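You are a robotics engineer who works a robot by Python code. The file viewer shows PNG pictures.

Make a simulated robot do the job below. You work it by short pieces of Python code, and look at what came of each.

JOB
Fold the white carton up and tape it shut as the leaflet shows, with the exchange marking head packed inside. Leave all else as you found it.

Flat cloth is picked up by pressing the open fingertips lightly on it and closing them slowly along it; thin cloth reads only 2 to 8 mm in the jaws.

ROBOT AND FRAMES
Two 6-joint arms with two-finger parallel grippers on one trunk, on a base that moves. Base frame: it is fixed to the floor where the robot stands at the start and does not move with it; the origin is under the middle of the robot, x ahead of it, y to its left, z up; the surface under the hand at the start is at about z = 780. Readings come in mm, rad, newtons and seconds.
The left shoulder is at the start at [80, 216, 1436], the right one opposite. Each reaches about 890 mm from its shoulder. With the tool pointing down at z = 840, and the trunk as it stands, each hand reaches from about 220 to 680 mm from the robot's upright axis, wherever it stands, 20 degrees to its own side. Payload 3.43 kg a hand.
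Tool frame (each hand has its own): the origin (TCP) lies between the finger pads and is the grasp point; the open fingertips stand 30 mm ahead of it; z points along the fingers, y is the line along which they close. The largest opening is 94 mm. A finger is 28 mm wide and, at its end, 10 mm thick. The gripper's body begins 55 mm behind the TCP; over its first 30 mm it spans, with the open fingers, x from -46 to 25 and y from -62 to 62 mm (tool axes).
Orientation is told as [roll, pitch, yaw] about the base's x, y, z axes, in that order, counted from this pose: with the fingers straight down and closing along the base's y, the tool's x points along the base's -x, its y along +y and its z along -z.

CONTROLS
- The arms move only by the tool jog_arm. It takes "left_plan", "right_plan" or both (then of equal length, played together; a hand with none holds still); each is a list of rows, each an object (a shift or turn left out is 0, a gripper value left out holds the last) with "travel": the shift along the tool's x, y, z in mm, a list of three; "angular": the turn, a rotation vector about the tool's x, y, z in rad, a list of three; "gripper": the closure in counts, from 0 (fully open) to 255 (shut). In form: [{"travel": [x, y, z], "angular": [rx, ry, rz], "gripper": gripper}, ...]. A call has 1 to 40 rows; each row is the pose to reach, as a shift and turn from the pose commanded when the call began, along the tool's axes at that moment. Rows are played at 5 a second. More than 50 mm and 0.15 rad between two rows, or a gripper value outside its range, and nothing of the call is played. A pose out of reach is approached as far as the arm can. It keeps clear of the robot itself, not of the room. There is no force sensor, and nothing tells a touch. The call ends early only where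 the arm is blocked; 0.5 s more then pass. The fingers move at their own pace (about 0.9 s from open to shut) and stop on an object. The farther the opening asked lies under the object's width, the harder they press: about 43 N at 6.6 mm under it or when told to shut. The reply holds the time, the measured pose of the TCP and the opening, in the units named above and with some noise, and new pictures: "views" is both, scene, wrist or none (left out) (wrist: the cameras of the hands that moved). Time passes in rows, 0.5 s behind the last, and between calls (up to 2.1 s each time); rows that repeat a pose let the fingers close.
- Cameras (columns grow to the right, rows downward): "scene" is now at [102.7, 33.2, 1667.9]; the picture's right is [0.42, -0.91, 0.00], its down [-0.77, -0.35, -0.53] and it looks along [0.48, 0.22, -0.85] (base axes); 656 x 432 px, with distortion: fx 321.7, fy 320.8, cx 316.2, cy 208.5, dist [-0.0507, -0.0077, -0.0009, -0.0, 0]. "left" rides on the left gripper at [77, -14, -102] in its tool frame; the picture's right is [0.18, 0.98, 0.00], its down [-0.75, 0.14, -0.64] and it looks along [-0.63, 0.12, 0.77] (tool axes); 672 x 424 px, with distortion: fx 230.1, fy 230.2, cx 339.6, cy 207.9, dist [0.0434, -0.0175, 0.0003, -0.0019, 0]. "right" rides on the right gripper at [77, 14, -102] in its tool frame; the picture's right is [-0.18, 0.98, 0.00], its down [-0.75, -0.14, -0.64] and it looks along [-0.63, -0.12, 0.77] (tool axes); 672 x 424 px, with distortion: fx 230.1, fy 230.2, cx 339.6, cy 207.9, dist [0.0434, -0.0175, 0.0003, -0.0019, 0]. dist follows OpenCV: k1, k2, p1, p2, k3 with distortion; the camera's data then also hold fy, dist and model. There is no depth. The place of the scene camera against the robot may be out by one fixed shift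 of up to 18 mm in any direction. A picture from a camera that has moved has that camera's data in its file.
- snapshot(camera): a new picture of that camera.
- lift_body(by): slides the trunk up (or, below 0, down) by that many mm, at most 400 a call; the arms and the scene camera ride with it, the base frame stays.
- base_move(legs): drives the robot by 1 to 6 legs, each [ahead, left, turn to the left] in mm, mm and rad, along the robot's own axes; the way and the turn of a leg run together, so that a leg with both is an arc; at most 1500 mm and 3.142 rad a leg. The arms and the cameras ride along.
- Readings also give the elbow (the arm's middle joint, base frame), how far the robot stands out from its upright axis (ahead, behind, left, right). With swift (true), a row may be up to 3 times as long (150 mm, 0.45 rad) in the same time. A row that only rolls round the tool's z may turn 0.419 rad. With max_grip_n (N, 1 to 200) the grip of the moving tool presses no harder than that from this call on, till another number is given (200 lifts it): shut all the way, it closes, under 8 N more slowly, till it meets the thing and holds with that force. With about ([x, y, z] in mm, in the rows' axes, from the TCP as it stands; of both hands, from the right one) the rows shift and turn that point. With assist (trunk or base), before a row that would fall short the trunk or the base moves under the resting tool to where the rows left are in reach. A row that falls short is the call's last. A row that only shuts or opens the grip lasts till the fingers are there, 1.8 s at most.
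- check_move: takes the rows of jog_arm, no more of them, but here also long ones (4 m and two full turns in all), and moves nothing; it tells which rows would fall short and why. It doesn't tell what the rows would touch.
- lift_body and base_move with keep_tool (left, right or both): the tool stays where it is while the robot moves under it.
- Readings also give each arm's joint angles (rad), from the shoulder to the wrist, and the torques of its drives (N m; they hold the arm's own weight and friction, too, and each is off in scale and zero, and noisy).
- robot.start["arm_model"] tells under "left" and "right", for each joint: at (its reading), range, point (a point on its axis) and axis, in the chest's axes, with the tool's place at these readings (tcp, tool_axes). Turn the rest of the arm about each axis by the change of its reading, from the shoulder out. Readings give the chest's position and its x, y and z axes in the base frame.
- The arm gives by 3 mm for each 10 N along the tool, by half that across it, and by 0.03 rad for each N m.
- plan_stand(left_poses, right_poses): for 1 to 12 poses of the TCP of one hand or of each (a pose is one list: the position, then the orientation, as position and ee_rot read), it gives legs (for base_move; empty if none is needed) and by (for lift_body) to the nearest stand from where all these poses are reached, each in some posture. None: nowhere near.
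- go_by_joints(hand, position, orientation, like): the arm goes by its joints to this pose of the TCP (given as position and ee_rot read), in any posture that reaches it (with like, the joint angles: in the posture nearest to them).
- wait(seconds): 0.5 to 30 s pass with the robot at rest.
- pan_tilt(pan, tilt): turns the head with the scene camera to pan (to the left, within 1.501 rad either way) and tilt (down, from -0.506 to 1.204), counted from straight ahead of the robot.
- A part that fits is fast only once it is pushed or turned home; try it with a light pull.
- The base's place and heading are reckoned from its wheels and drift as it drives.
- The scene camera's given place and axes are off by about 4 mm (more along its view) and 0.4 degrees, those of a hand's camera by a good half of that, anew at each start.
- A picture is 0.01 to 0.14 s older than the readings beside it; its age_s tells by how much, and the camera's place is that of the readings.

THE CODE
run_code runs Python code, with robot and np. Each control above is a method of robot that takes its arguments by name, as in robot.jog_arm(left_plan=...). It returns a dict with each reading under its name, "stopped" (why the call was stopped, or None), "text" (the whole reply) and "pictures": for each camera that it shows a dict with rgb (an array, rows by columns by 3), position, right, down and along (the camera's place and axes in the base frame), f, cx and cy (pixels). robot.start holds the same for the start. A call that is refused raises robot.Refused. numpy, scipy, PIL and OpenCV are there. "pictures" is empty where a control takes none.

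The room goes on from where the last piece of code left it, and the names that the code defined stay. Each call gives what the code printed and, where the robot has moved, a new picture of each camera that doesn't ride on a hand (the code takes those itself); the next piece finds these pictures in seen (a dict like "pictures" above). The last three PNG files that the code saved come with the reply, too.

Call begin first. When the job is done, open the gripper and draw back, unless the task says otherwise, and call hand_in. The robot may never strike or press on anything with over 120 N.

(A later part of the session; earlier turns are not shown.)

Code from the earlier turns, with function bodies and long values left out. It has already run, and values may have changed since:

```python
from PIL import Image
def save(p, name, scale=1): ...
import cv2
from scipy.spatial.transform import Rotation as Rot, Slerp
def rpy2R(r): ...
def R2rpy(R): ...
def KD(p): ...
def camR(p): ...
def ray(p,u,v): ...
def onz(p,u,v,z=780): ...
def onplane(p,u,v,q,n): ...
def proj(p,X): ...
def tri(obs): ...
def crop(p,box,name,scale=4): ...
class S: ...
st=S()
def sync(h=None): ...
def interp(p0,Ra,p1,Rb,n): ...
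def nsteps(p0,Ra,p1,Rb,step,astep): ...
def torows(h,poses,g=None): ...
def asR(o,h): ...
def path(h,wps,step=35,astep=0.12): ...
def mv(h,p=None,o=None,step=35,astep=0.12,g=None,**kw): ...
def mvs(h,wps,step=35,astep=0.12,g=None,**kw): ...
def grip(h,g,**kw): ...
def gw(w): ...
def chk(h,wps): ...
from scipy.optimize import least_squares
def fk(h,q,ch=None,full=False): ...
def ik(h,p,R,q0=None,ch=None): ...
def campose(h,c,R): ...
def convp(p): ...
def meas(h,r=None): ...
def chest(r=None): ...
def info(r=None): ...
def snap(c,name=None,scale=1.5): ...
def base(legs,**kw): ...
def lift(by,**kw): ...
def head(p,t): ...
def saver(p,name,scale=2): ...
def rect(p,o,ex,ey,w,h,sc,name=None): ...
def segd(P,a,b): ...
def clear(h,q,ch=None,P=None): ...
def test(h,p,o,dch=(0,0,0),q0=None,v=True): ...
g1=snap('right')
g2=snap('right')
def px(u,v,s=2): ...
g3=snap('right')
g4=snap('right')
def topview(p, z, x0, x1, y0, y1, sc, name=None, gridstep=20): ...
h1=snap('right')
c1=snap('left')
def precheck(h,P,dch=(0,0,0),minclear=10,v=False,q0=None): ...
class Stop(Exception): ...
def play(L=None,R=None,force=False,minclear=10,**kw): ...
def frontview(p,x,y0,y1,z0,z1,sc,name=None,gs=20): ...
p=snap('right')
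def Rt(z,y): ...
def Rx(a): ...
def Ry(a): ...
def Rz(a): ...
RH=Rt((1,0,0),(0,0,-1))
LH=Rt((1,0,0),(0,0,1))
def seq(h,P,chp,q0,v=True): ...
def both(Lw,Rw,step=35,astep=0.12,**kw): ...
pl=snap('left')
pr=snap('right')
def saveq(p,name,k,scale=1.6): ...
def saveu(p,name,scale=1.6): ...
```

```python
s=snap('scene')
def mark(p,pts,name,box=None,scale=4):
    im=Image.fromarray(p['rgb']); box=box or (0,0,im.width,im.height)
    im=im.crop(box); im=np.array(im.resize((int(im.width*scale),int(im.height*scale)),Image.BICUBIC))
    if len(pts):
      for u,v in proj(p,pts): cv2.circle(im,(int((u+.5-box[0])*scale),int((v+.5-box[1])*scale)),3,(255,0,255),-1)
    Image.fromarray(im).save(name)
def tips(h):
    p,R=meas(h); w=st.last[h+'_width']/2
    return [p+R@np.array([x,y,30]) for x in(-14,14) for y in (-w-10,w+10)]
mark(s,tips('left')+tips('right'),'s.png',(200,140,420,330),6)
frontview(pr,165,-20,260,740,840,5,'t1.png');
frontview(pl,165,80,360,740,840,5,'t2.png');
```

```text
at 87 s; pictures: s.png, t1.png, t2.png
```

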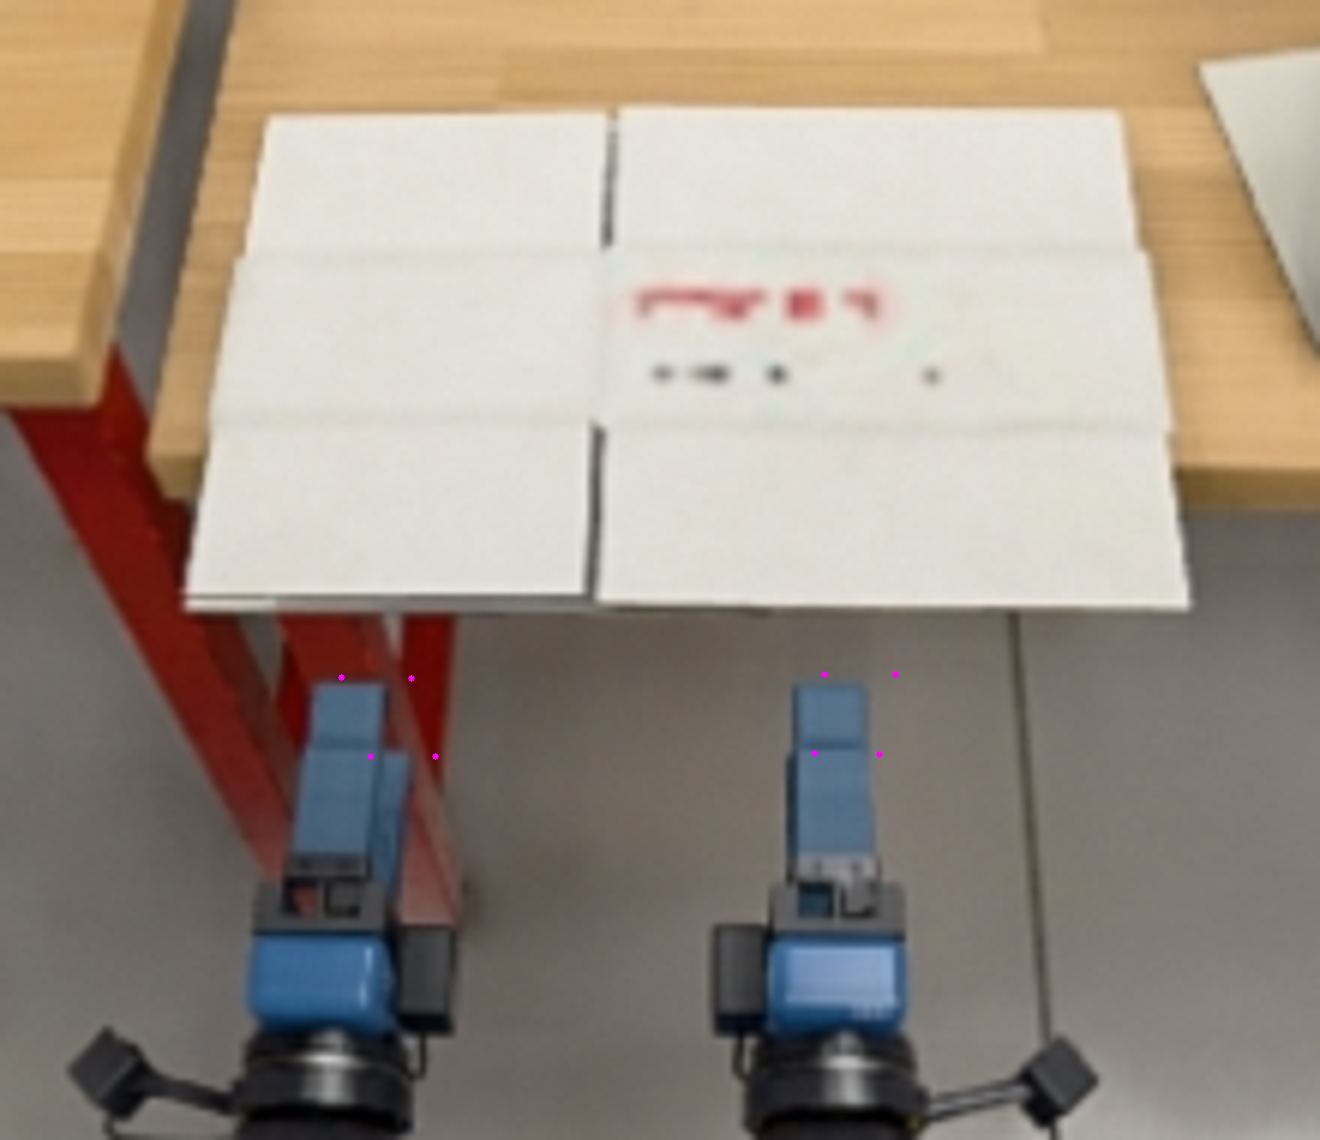

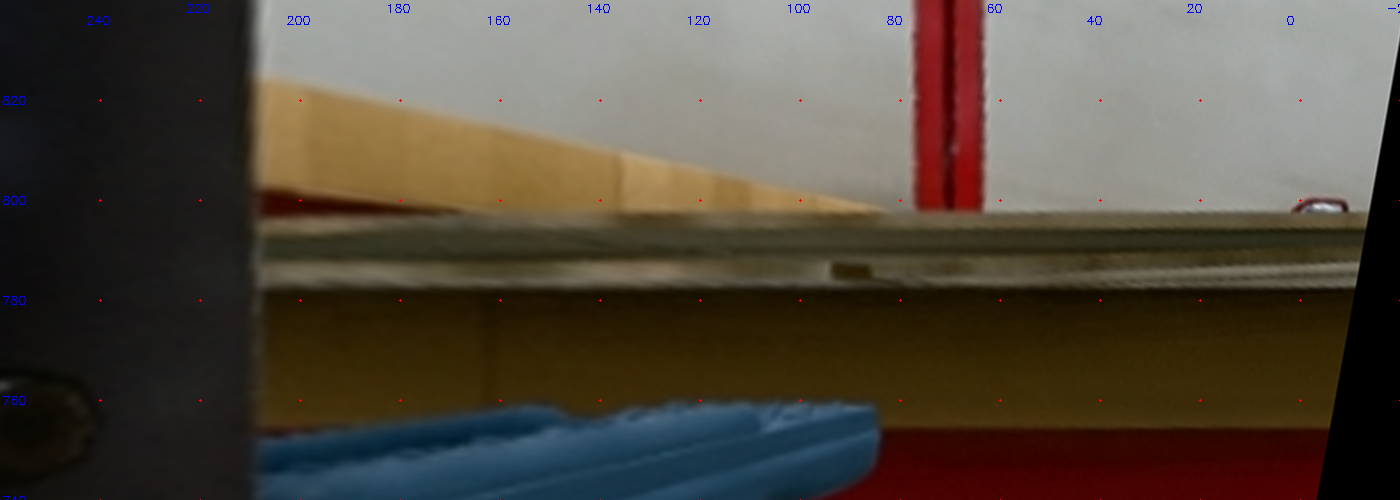

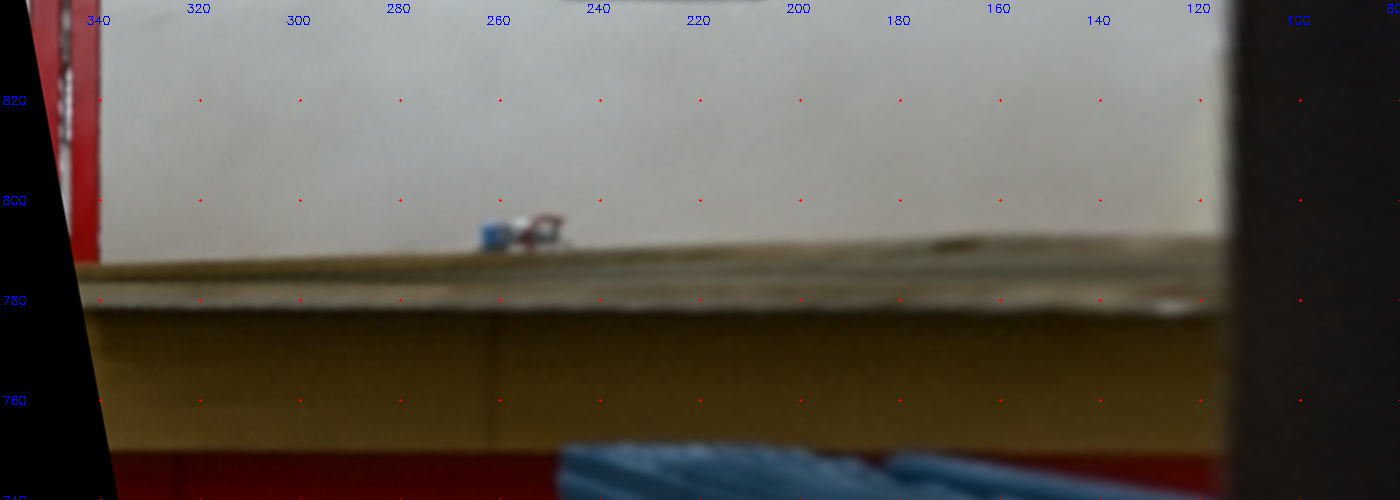

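```python
def corr(p,x):
    p=dict(p); C=camR(p); p['position']=p['position']+C@x[:3]; C2=C@Rot.from_rotvec(x[3:]).as_matrix()
    p['right'],p['down'],p['along']=C2.T; return p
def toolcam(h,p):
    P,R=meas(h); q=dict(p); q['position']=R.T@(p['position']-P)
    for k in('right','down','along'): q[k]=R.T@p[k]
    return q
tcR=toolcam('right',pr); tcL=toolcam('left',pl); print(tcR['position'],tcL['position'])
def markraw(p,cam,pts,name,box,scale=8):
    q=dict(cam);q['rgb']=p['rgb'];mark(q,pts,name,box,scale)
F=[(x,y,30) for x in(-14,14) for y in(-47,47)]
markraw(g2,tcR,F,'t1.png',(230,110,450,230),6)
markraw(c1,tcL,F,'t2.png',(230,110,450,230),6)
```

```text
[  74.336   14.537 -103.047] [  76.938  -15.959 -102.61 ]
at 87 s; pictures: t1.png, t2.png
```

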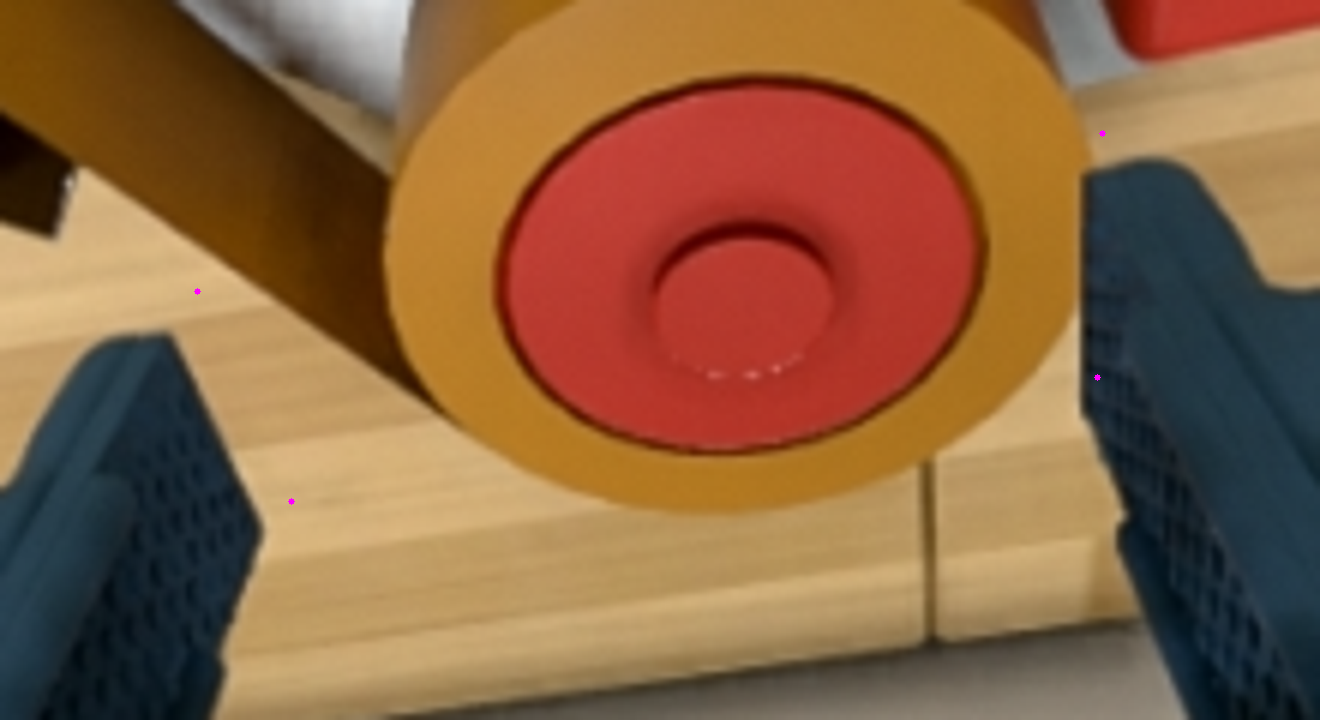

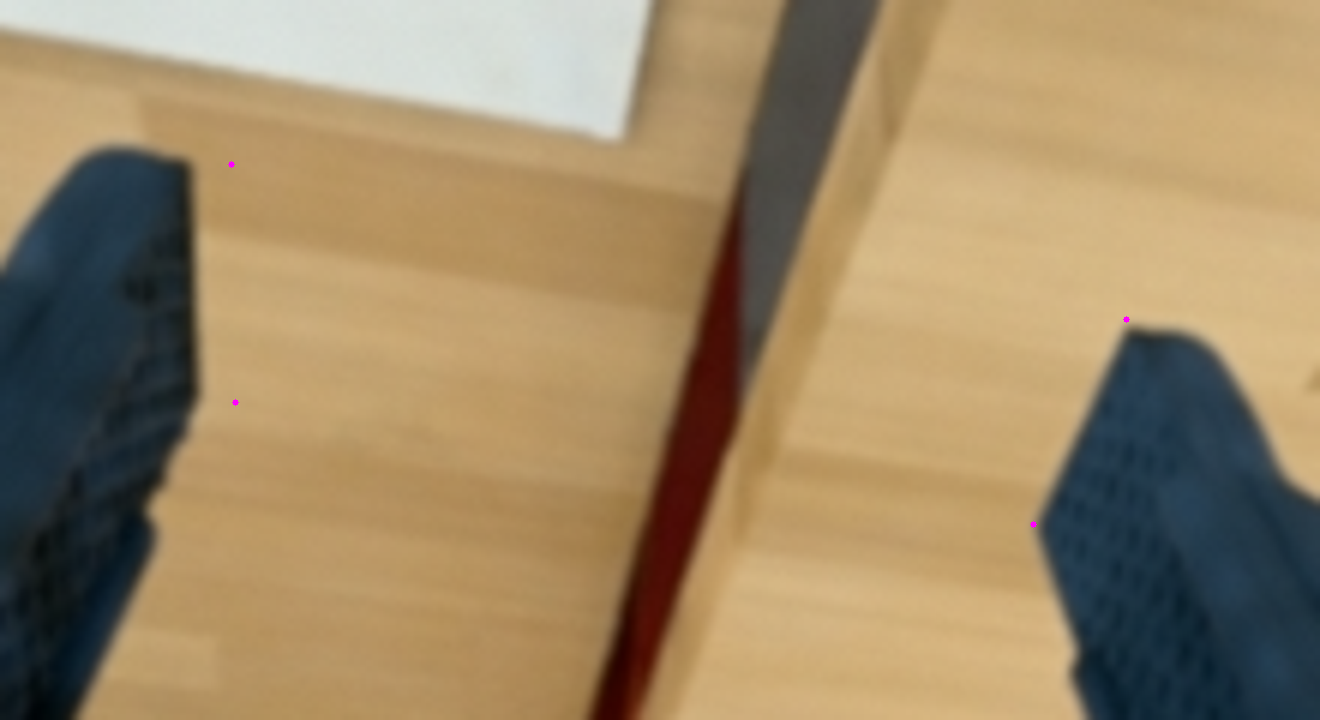

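```python
def fresh():
    st.last=robot.wait(seconds=0.5)
tc={}
for h in('left','right'):
    acc=[]
    for i in range(4):
        fresh(); acc.append(toolcam(h,snap(h)))
    q=dict(acc[0])
    for k in('position','right','down','along'): q[k]=np.mean([a[k] for a in acc],0)
    tc[h]=q; print(h,q['position'],np.std([a['position'] for a in acc],0))
def cp(u,v,box=(230,110),s=6): return ((u)/s+box[0]-.5,(v)/s+box[1]-.5)
FR=[((14,-1),cp(168,335)),((-14,-1),cp(262,535)),((14,1),cp(1083,173)),((-14,1),cp(1083,412))]
FL=[((14,-1),cp(190,162)),((-14,-1),cp(199,395)),((14,1),cp(1127,329)),((-14,1),cp(1037,525))]
obs=[[(g1,*px(921,647)),(g2,*px(932,594)),(g3,*px(578,746)),(g4,*px(750,523))],[(g1,*px(691,582)),(g2,*px(636,525)),(g3,*px(672,491)),(g4,*px(632,801))],[(g1,*px(873,606)),(g2,*px(865,548)),(g3,*px(643,697)),(g4,*px(702,553))]]
def res(x):
    xr,xl,hw,tz=x[:6],x[6:12],x[12],x[13]; r=[]
    for cam,xx,FF in((tc['right'],xr,FR),(tc['left'],xl,FL)):
        c=corr(cam,xx)
        for (a,sg),uv in FF: r+=list((proj(c,(a,sg*hw,tz))[0]-uv)/0.7)
        r+=list(xx[:3]/2.5)+list(xx[3:]/0.005)
    for k,o in enumerate(obs):
        X=x[14+3*k:17+3*k]
        for p,u,v in o: r+=list((proj(corr(p,xr),X)[0]-(u,v))/1.2)
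    r+=[(hw-47)/1,(tz-30)/1]
    return np.array(r)
x0=np.r_[np.zeros(12),47,30,690,-415,840,746,-310,840,715,-403,840]
sol=least_squares(res,x0); print(sol.x,np.round(sol.fun,1))
CC={'right':sol.x[:6],'left':sol.x[6:12]}; SC=np.array([3,-11.5,0.])
def snap(c,name=None,scale=1.5):
    p=convp(robot.snapshot(camera=c)['pictures'][c])
    if c=='scene': p['position']=p['position']+chest()[1]@SC
    else: p=corr(p,CC[c])
    if name: save(p,name,scale)
    return p
g1,g2,g3,g4,h1=[corr(p,CC['right']) for p in (g1,g2,g3,g4,h1)]
pr=snap('right');pl=snap('left');s=snap('scene')
frontview(pr,165,-20,260,740,840,5,'t1.png');
frontview(pl,165,80,360,740,840,5,'t2.png');
topview(s,792,100,500,-140,400,2.4,'t3.png');
```

```text
left [  76.914  -15.884 -102.617] [0.042 0.043 0.012]
right [  75.132   13.637 -102.442] [0. 0. 0.]
[   2.54    -2.857   -2.02    -0.003    0.005    0.003    1.735   -0.357    1.553   -0.001    0.001   -0.002   48.379   29.545  691.165 -415.87
  831.605  748.506 -306.568  834.952  717.39  -403.427  831.048] [-1.  -0.5 -0.3  0.3  0.3  0.1 -0.6 -0.6  1.  -1.1 -0.8 -0.7  1.   0.5  0.4 -0.7  0.3  1.4  0.2 -1.5 -0.9  1.   0.7 -0.1  0.6 -0.3  0.2 -0.5 -0.5
  0.5  0.6 -0.3  0.2  0.  -0.   0.3 -0.5  0.5  0.6 -0.6  0.9  0.1  0.7  0.3  0.2  1.   0.4 -0.3  0.9 -0.1  0.3  0.5  1.4 -0.5]
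at 91 s; pictures: scene, t1.png, t2.png, t3.png
```

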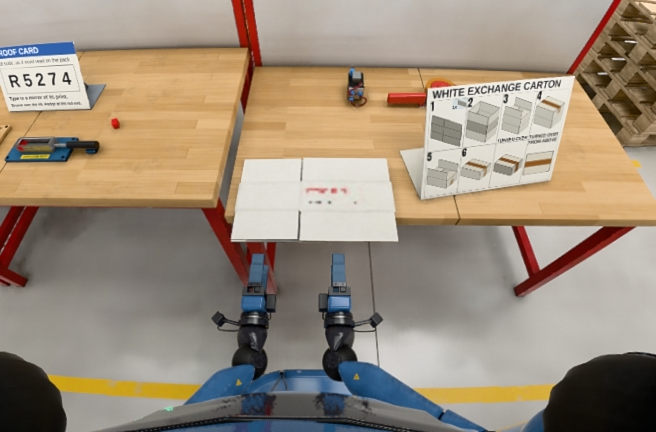

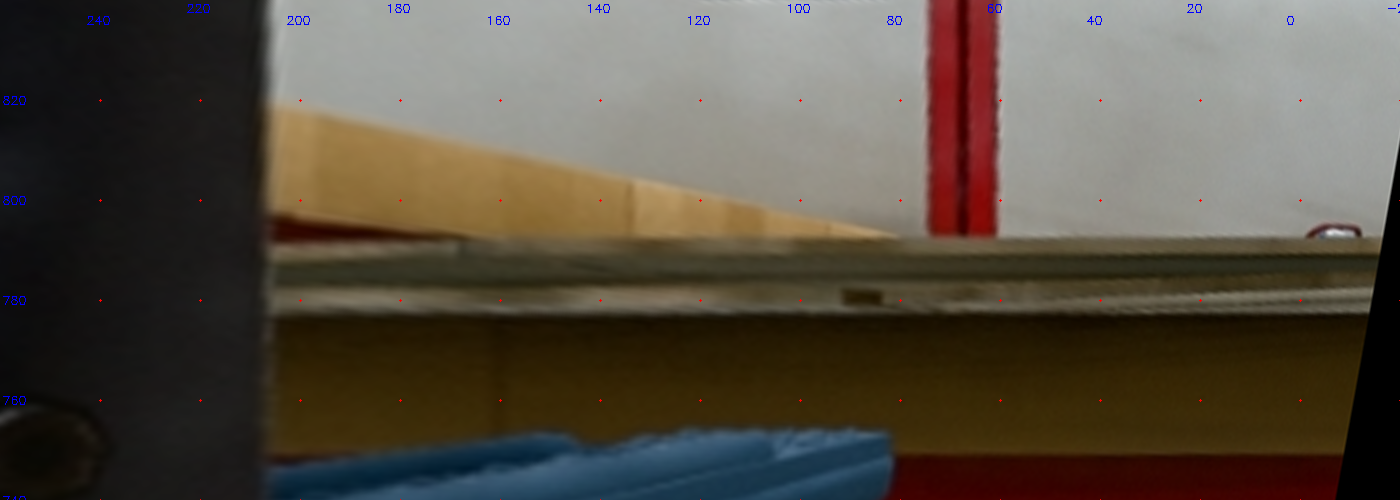

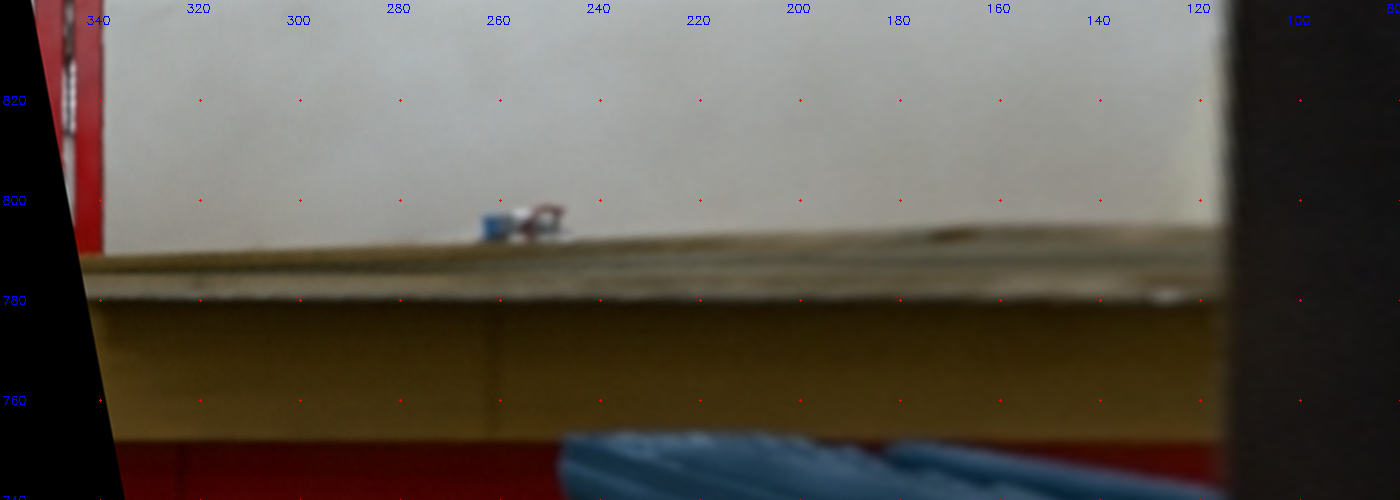

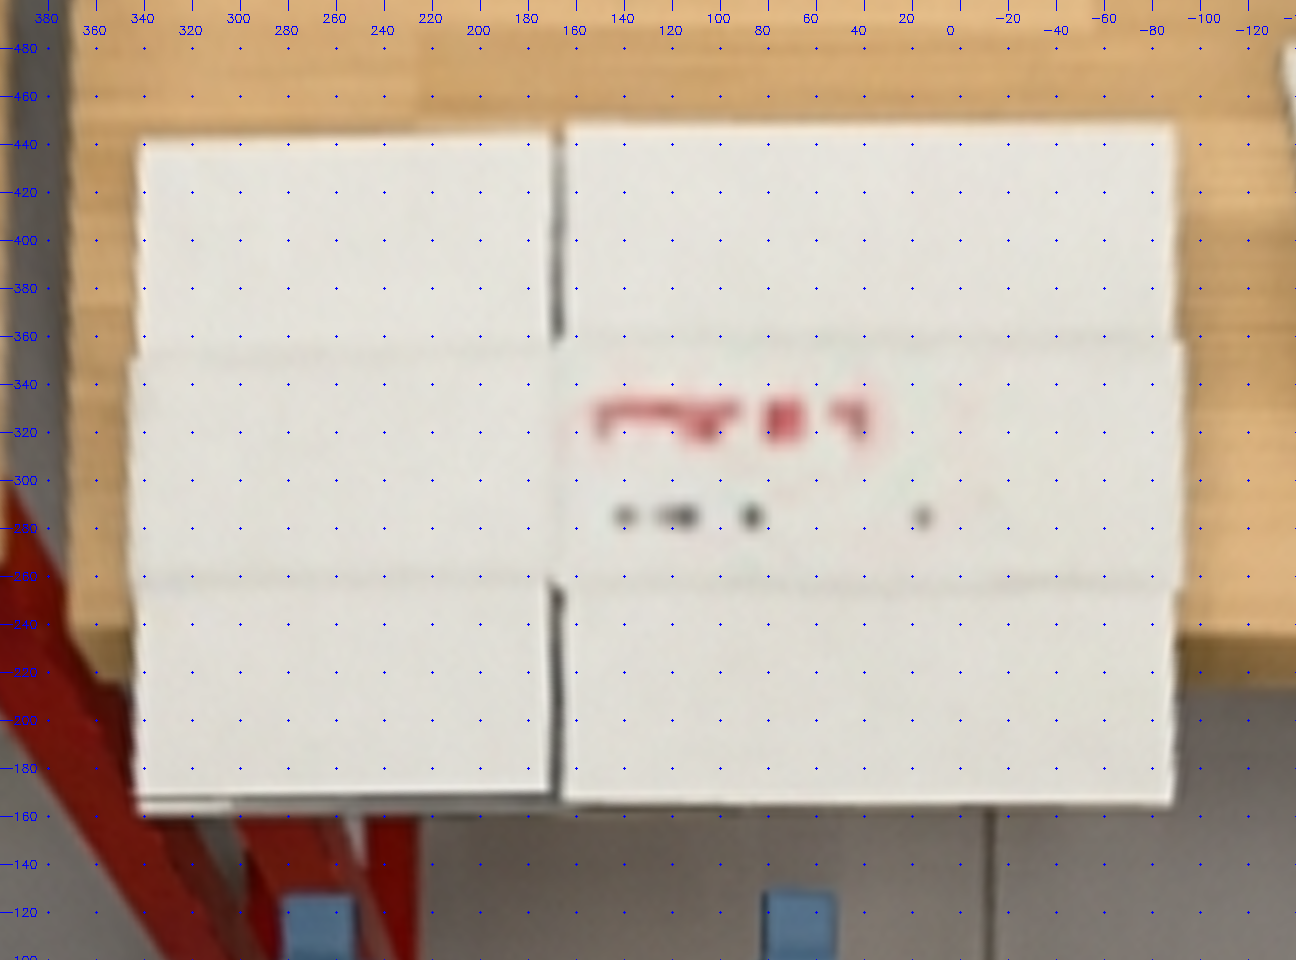

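```python
def look(sc=True,l=True,r=True,box=None,scale=3):
    ims=[]
    global pl,pr,s
    if l: pl=snap('left'); saveu(pl,'l.png',1.3)
    if r: pr=snap('right'); saveu(pr,'r.png',1.3)
    if sc: s=snap('scene'); crop(s,box or (150,80,480,330),'s.png',scale)
both([((170,270,790),LH)],[((170,58,795),RH)],step=25)
mv('right',(170,58,828),RH,step=5); info()
look()
frontview(pr,165,-20,260,740,860,5,'l.png');
```

```text
l [169.1 271.9 788.8] [ 1.57   0.003 -1.573] w 60.2 q [-0.34 -0.26  0.    1.46 -2.38 -0.49  0.87] err [-0.9  1.9 -1.2] [ 0.003  0.001 -0.002]
r [172.2  57.3 827.9] [-1.568  0.002  1.567] w 60.0 q [-0.59 -0.23  0.    1.57 -1.89 -0.64  0.39] err [ 2.2 -0.7 -0.1] [-0.002  0.003 -0.004]
t 94.4 stopped None chest [-326.  131. 1298.] hd 0.008
at 94 s; pictures: scene, r.png, s.png, l.png
```

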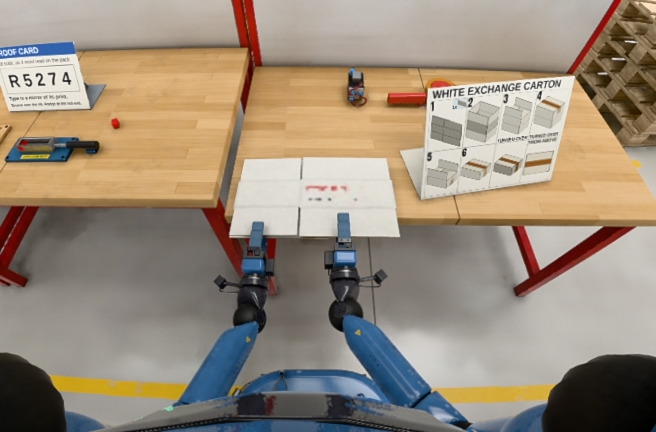

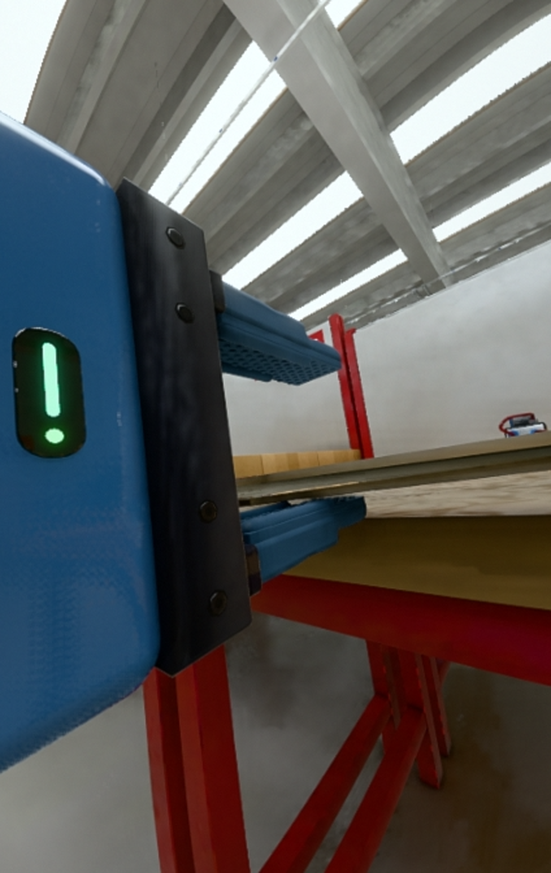

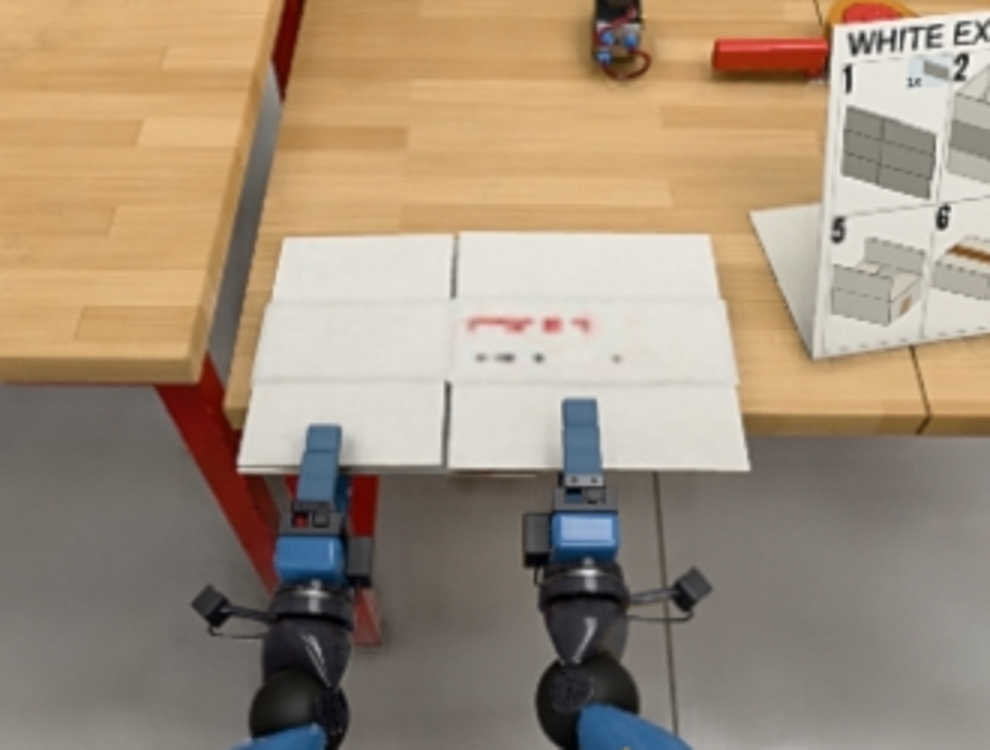

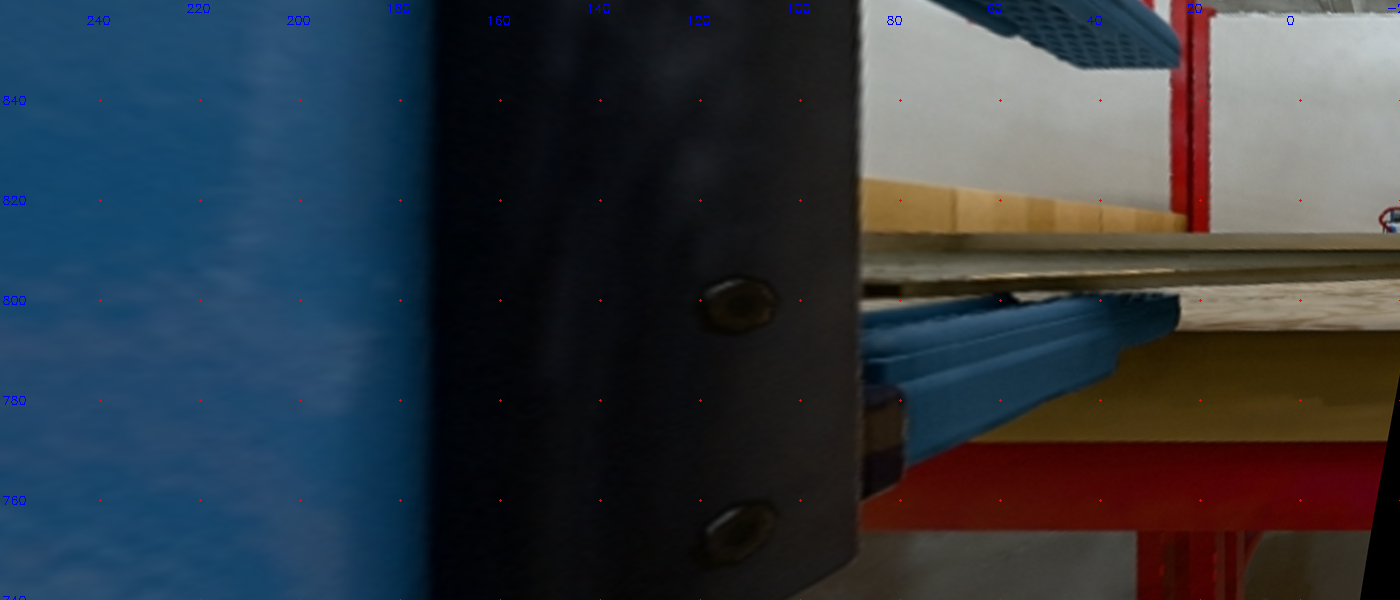

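```python
mv('right',(170,58,790),RH,step=6)
mv('left',(110,270,800),LH,step=25)
mv('right',(180,50,787),RH,g=gw(15),step=6); grip('right',gw(15))
def arc(h,c,axis,ang,astep=0.06,start=None):
    p0,Ra=start or st.cmd[h]; c=np.array(c,float); axis=np.array(axis,float); axis/=np.linalg.norm(axis)
    n=int(np.ceil(abs(ang)/astep)); out=[]
    for i in range(1,n+1):
        Q=Rot.from_rotvec(axis*ang*i/n).as_matrix(); out.append((c+Q@(p0-c),Q@Ra))
    return out
play(R=arc('right',(256,0,786),(0,1,0),0.75)); info()
look()
```

```text
l [107.1 270.6 799.3] [ 1.572  0.003 -1.573] w 60.2 q [-0.46 -0.42  0.    1.61 -2.23 -0.58  0.75] err [-2.9  0.6 -0.7] [ 0.003 -0.001 -0.002]
r [200.4  51.8 845.8] [-0.903 -0.009  1.576] w 23.0 q [-0.44 -0.1   0.    1.91 -0.4  -0.99 -1.05] err [-0.7  1.8  7.3] [ 0.009 -0.082  0.005]
t 102.1 stopped None chest [-328.  129. 1298.] hd 0.008
at 102 s; pictures: scene, l.png, r.png, s.png
```

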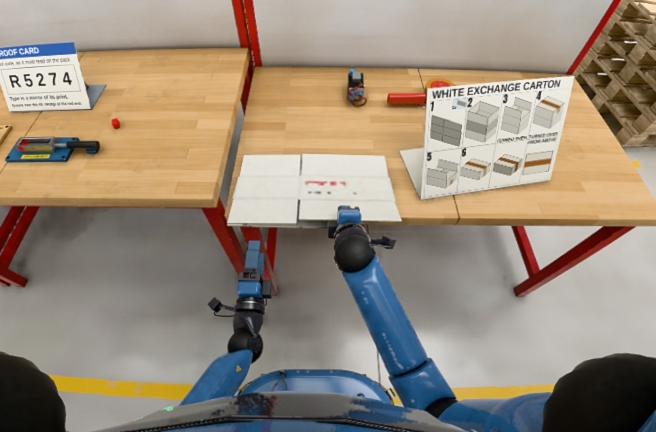

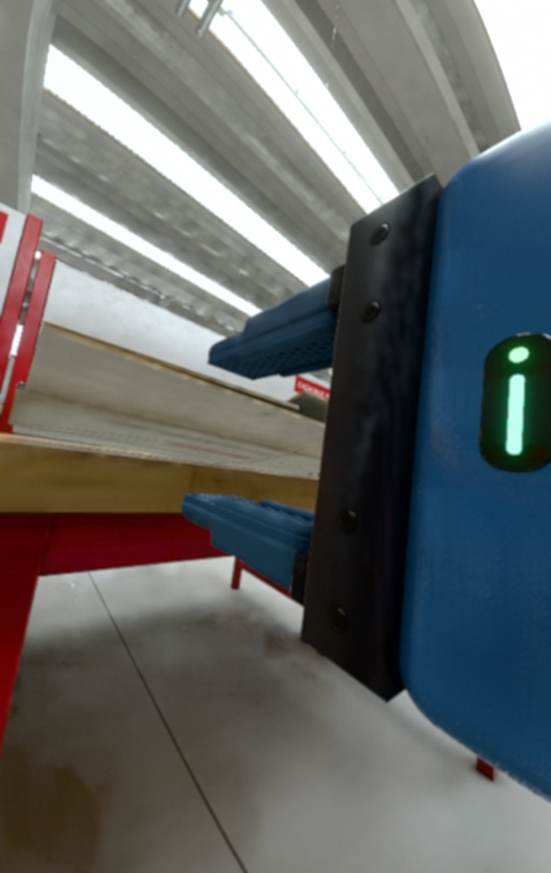

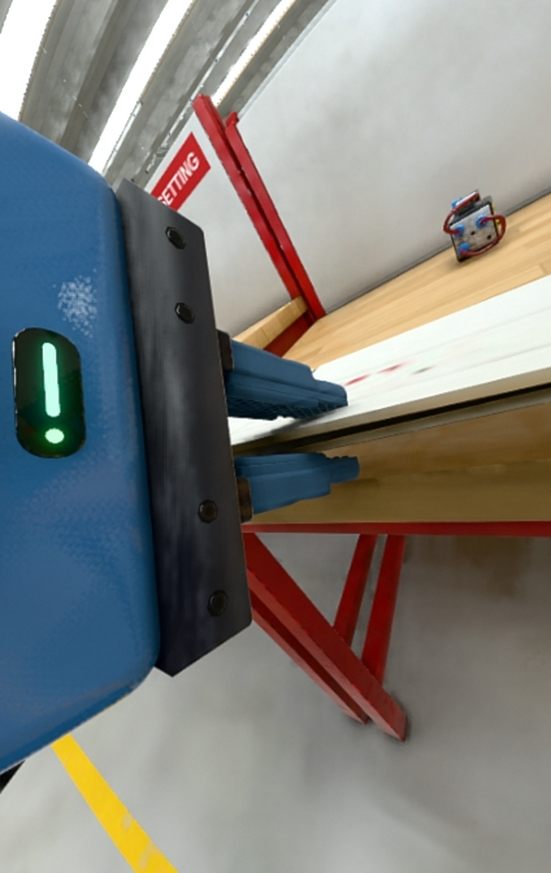

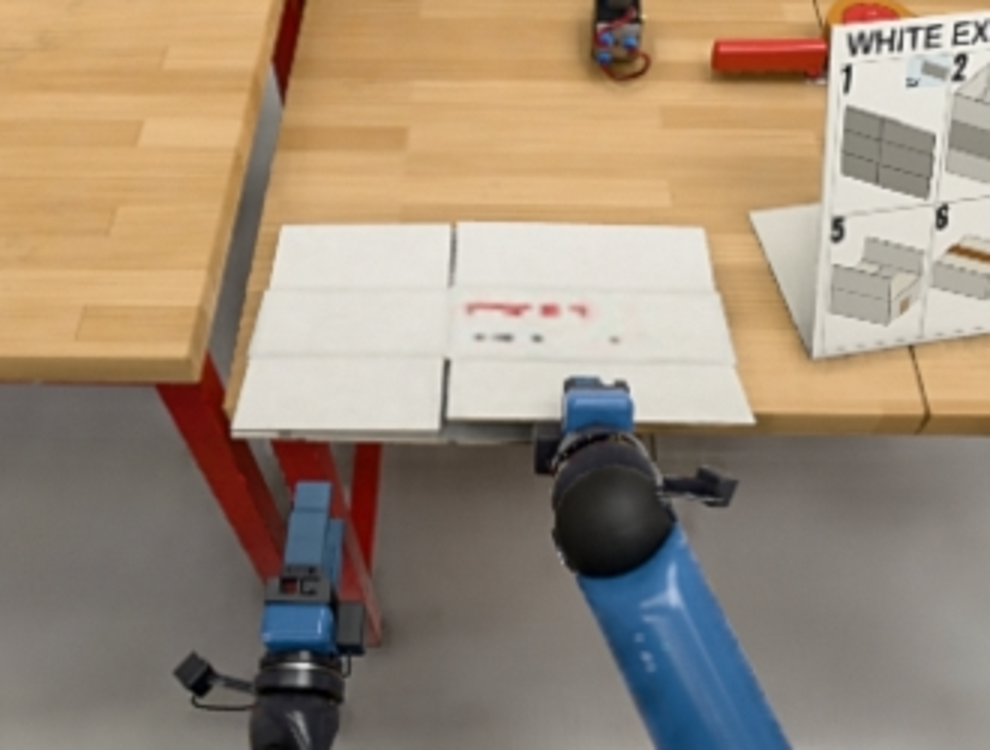

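```python
print(st.last['right_joint torques'])
crop(pl,(290,0,400,230),'t1.png',5)
def sp(u,v,box=(150,80),k=3): return (u/k+box[0]-.5,v/k+box[1]-.5)
for n,uv in dict(near=(233,431),ncrease=(249,357),fcrease=(265,290),far=(280,226)).items(): print('L',n,onplane(s,*sp(*uv),(0,344,0),(0,1,0)))
for n,uv in dict(near=(754,423),ncrease=(735,366),fcrease=(719,293),far=(703,227)).items(): print('R',n,onplane(s,*sp(*uv),(0,-90,0),(0,1,0)))
play(R=arc('right',(256,0,786),(0,1,0),-0.45)); info(); print(st.last['right_joint torques'])
grip('right',gw(50)); info(); print(st.last['right_joint torques'])
look()
```

```text
[-0.15, 4.18, -0.25, 2.45, 1.01, -2.14, -0.29]
L near [186.754 344.    838.775]
L ncrease [266.717 344.    831.693]
L fcrease [351.321 344.    820.415]
L far [442.002 344.    809.496]
R near [196.115 -90.    841.423]
R ncrease [274.135 -90.    811.171]
R fcrease [371.366 -90.    794.555]
R far [478.085 -90.    771.775]
l [109.5 271.5 799.5] [ 1.57   0.001 -1.573] w 60.2 q [-0.46 -0.42  0.    1.61 -2.23 -0.58  0.75] err [-0.5  1.5 -0.5] [ 0.001  0.001 -0.002]
r [185.3  50.6 811.3] [-1.281  0.001  1.564] w 16.7 q [-0.52 -0.22  0.    1.7  -1.17 -0.56 -0.3 ] err [1.6 0.6 1.9] [-0.001 -0.01  -0.007]
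t 104.2 stopped None chest [-325.  130. 1298.] hd 0.008
[0.1, 5.45, 0.04, 7.85, -0.35, 0.35, -0.09]
l [109.5 271.5 799.4] [ 1.57   0.003 -1.573] w 60.2 q [-0.46 -0.42  0.    1.61 -2.23 -0.58  0.75] err [-0.5  1.5 -0.6] [ 0.003  0.001 -0.002]
r [185.8  50.2 810.4] [-1.273  0.002  1.566] w 49.7 q [-0.52 -0.22  0.    1.7  -1.15 -0.56 -0.31] err [2.1 0.2 1. ] [-0.002 -0.002 -0.005]
t 105.0 stopped None chest [-326.  130. 1298.] hd 0.008
[-0.17, 6.4, -0.35, 8.33, -0.73, 0.5, 0.0]
at 105 s; pictures: scene, l.png, r.png, s.png
```

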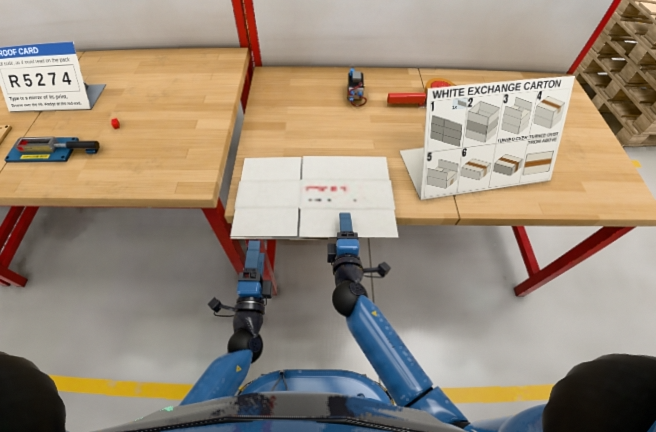

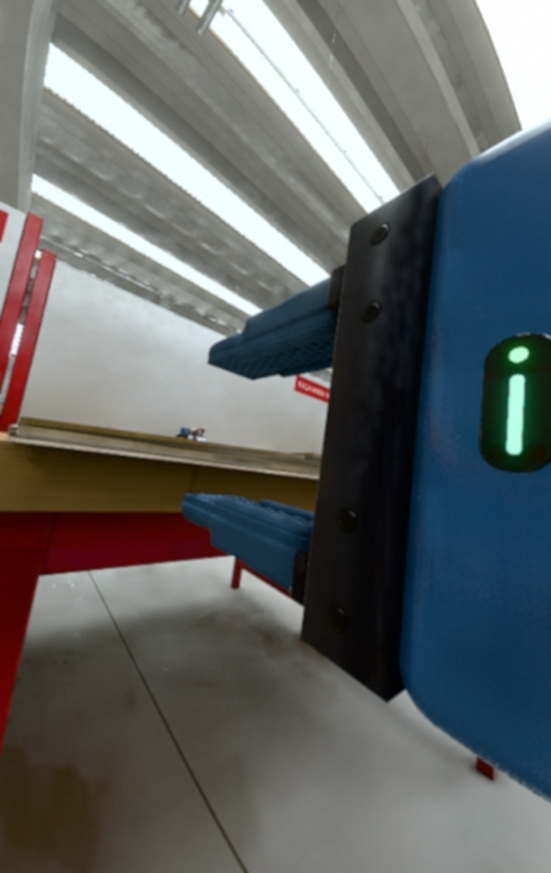

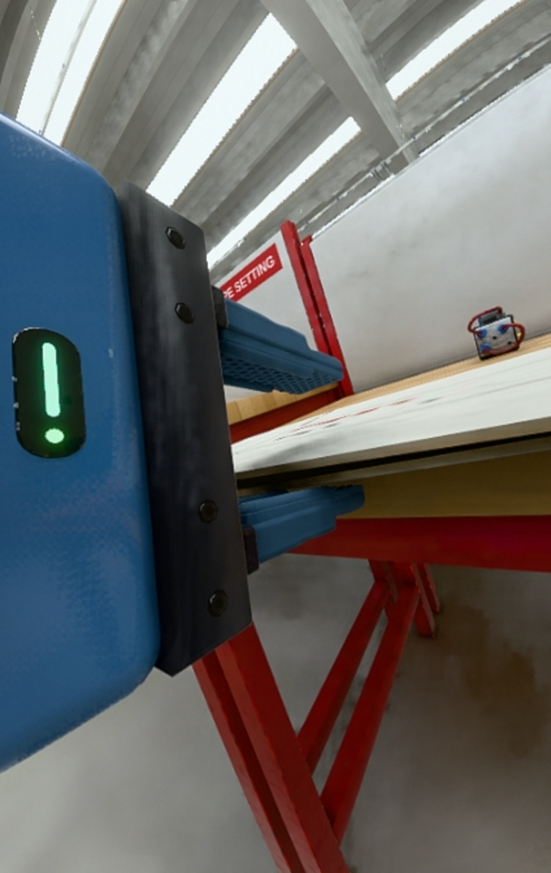

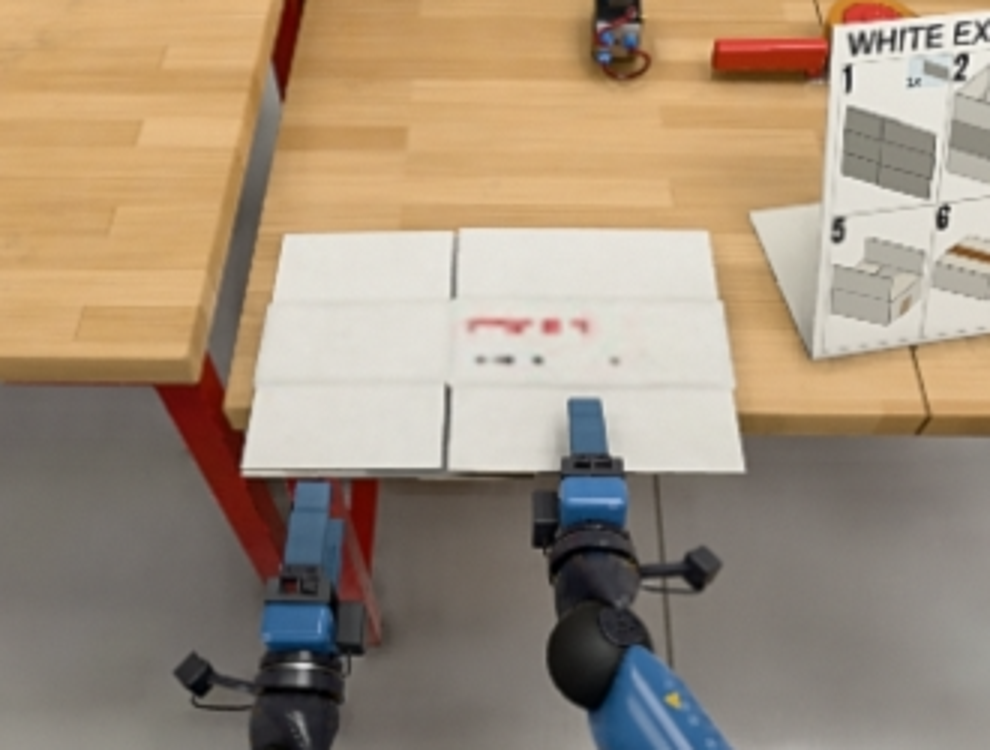

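```python
mvs('right',[((175,50,795),RH),((100,60,795),RH),((105,125,803),RH)],step=15,g=gw(70))
mv('left',(110,260,803),LH)
fresh(); info(); look(l=True,r=True,sc=True)
frontview(pr,165,40,240,750,830,7,'r.png');
frontview(pl,165,140,340,750,830,7,'l.png');
topview(s,792,100,500,-140,400,2.4,'s.png');
```

```text
l [109.1 262.2 802.9] [ 1.57   0.001 -1.573] w 60.2 q [-0.51 -0.41  0.    1.62 -2.15 -0.61  0.67] err [-0.9  2.2 -0.1] [ 0.001  0.001 -0.002]
r [106.4 124.5 802.9] [-1.573  0.     1.573] w 69.9 q [-0.96 -0.2   0.    1.45 -1.78 -1.    0.38] err [ 1.4 -0.5 -0.1] [ 0.    -0.002  0.002]
t 109.3 stopped None chest [-325.  130. 1298.] hd 0.008
at 109 s; pictures: scene, r.png, l.png, s.png
```

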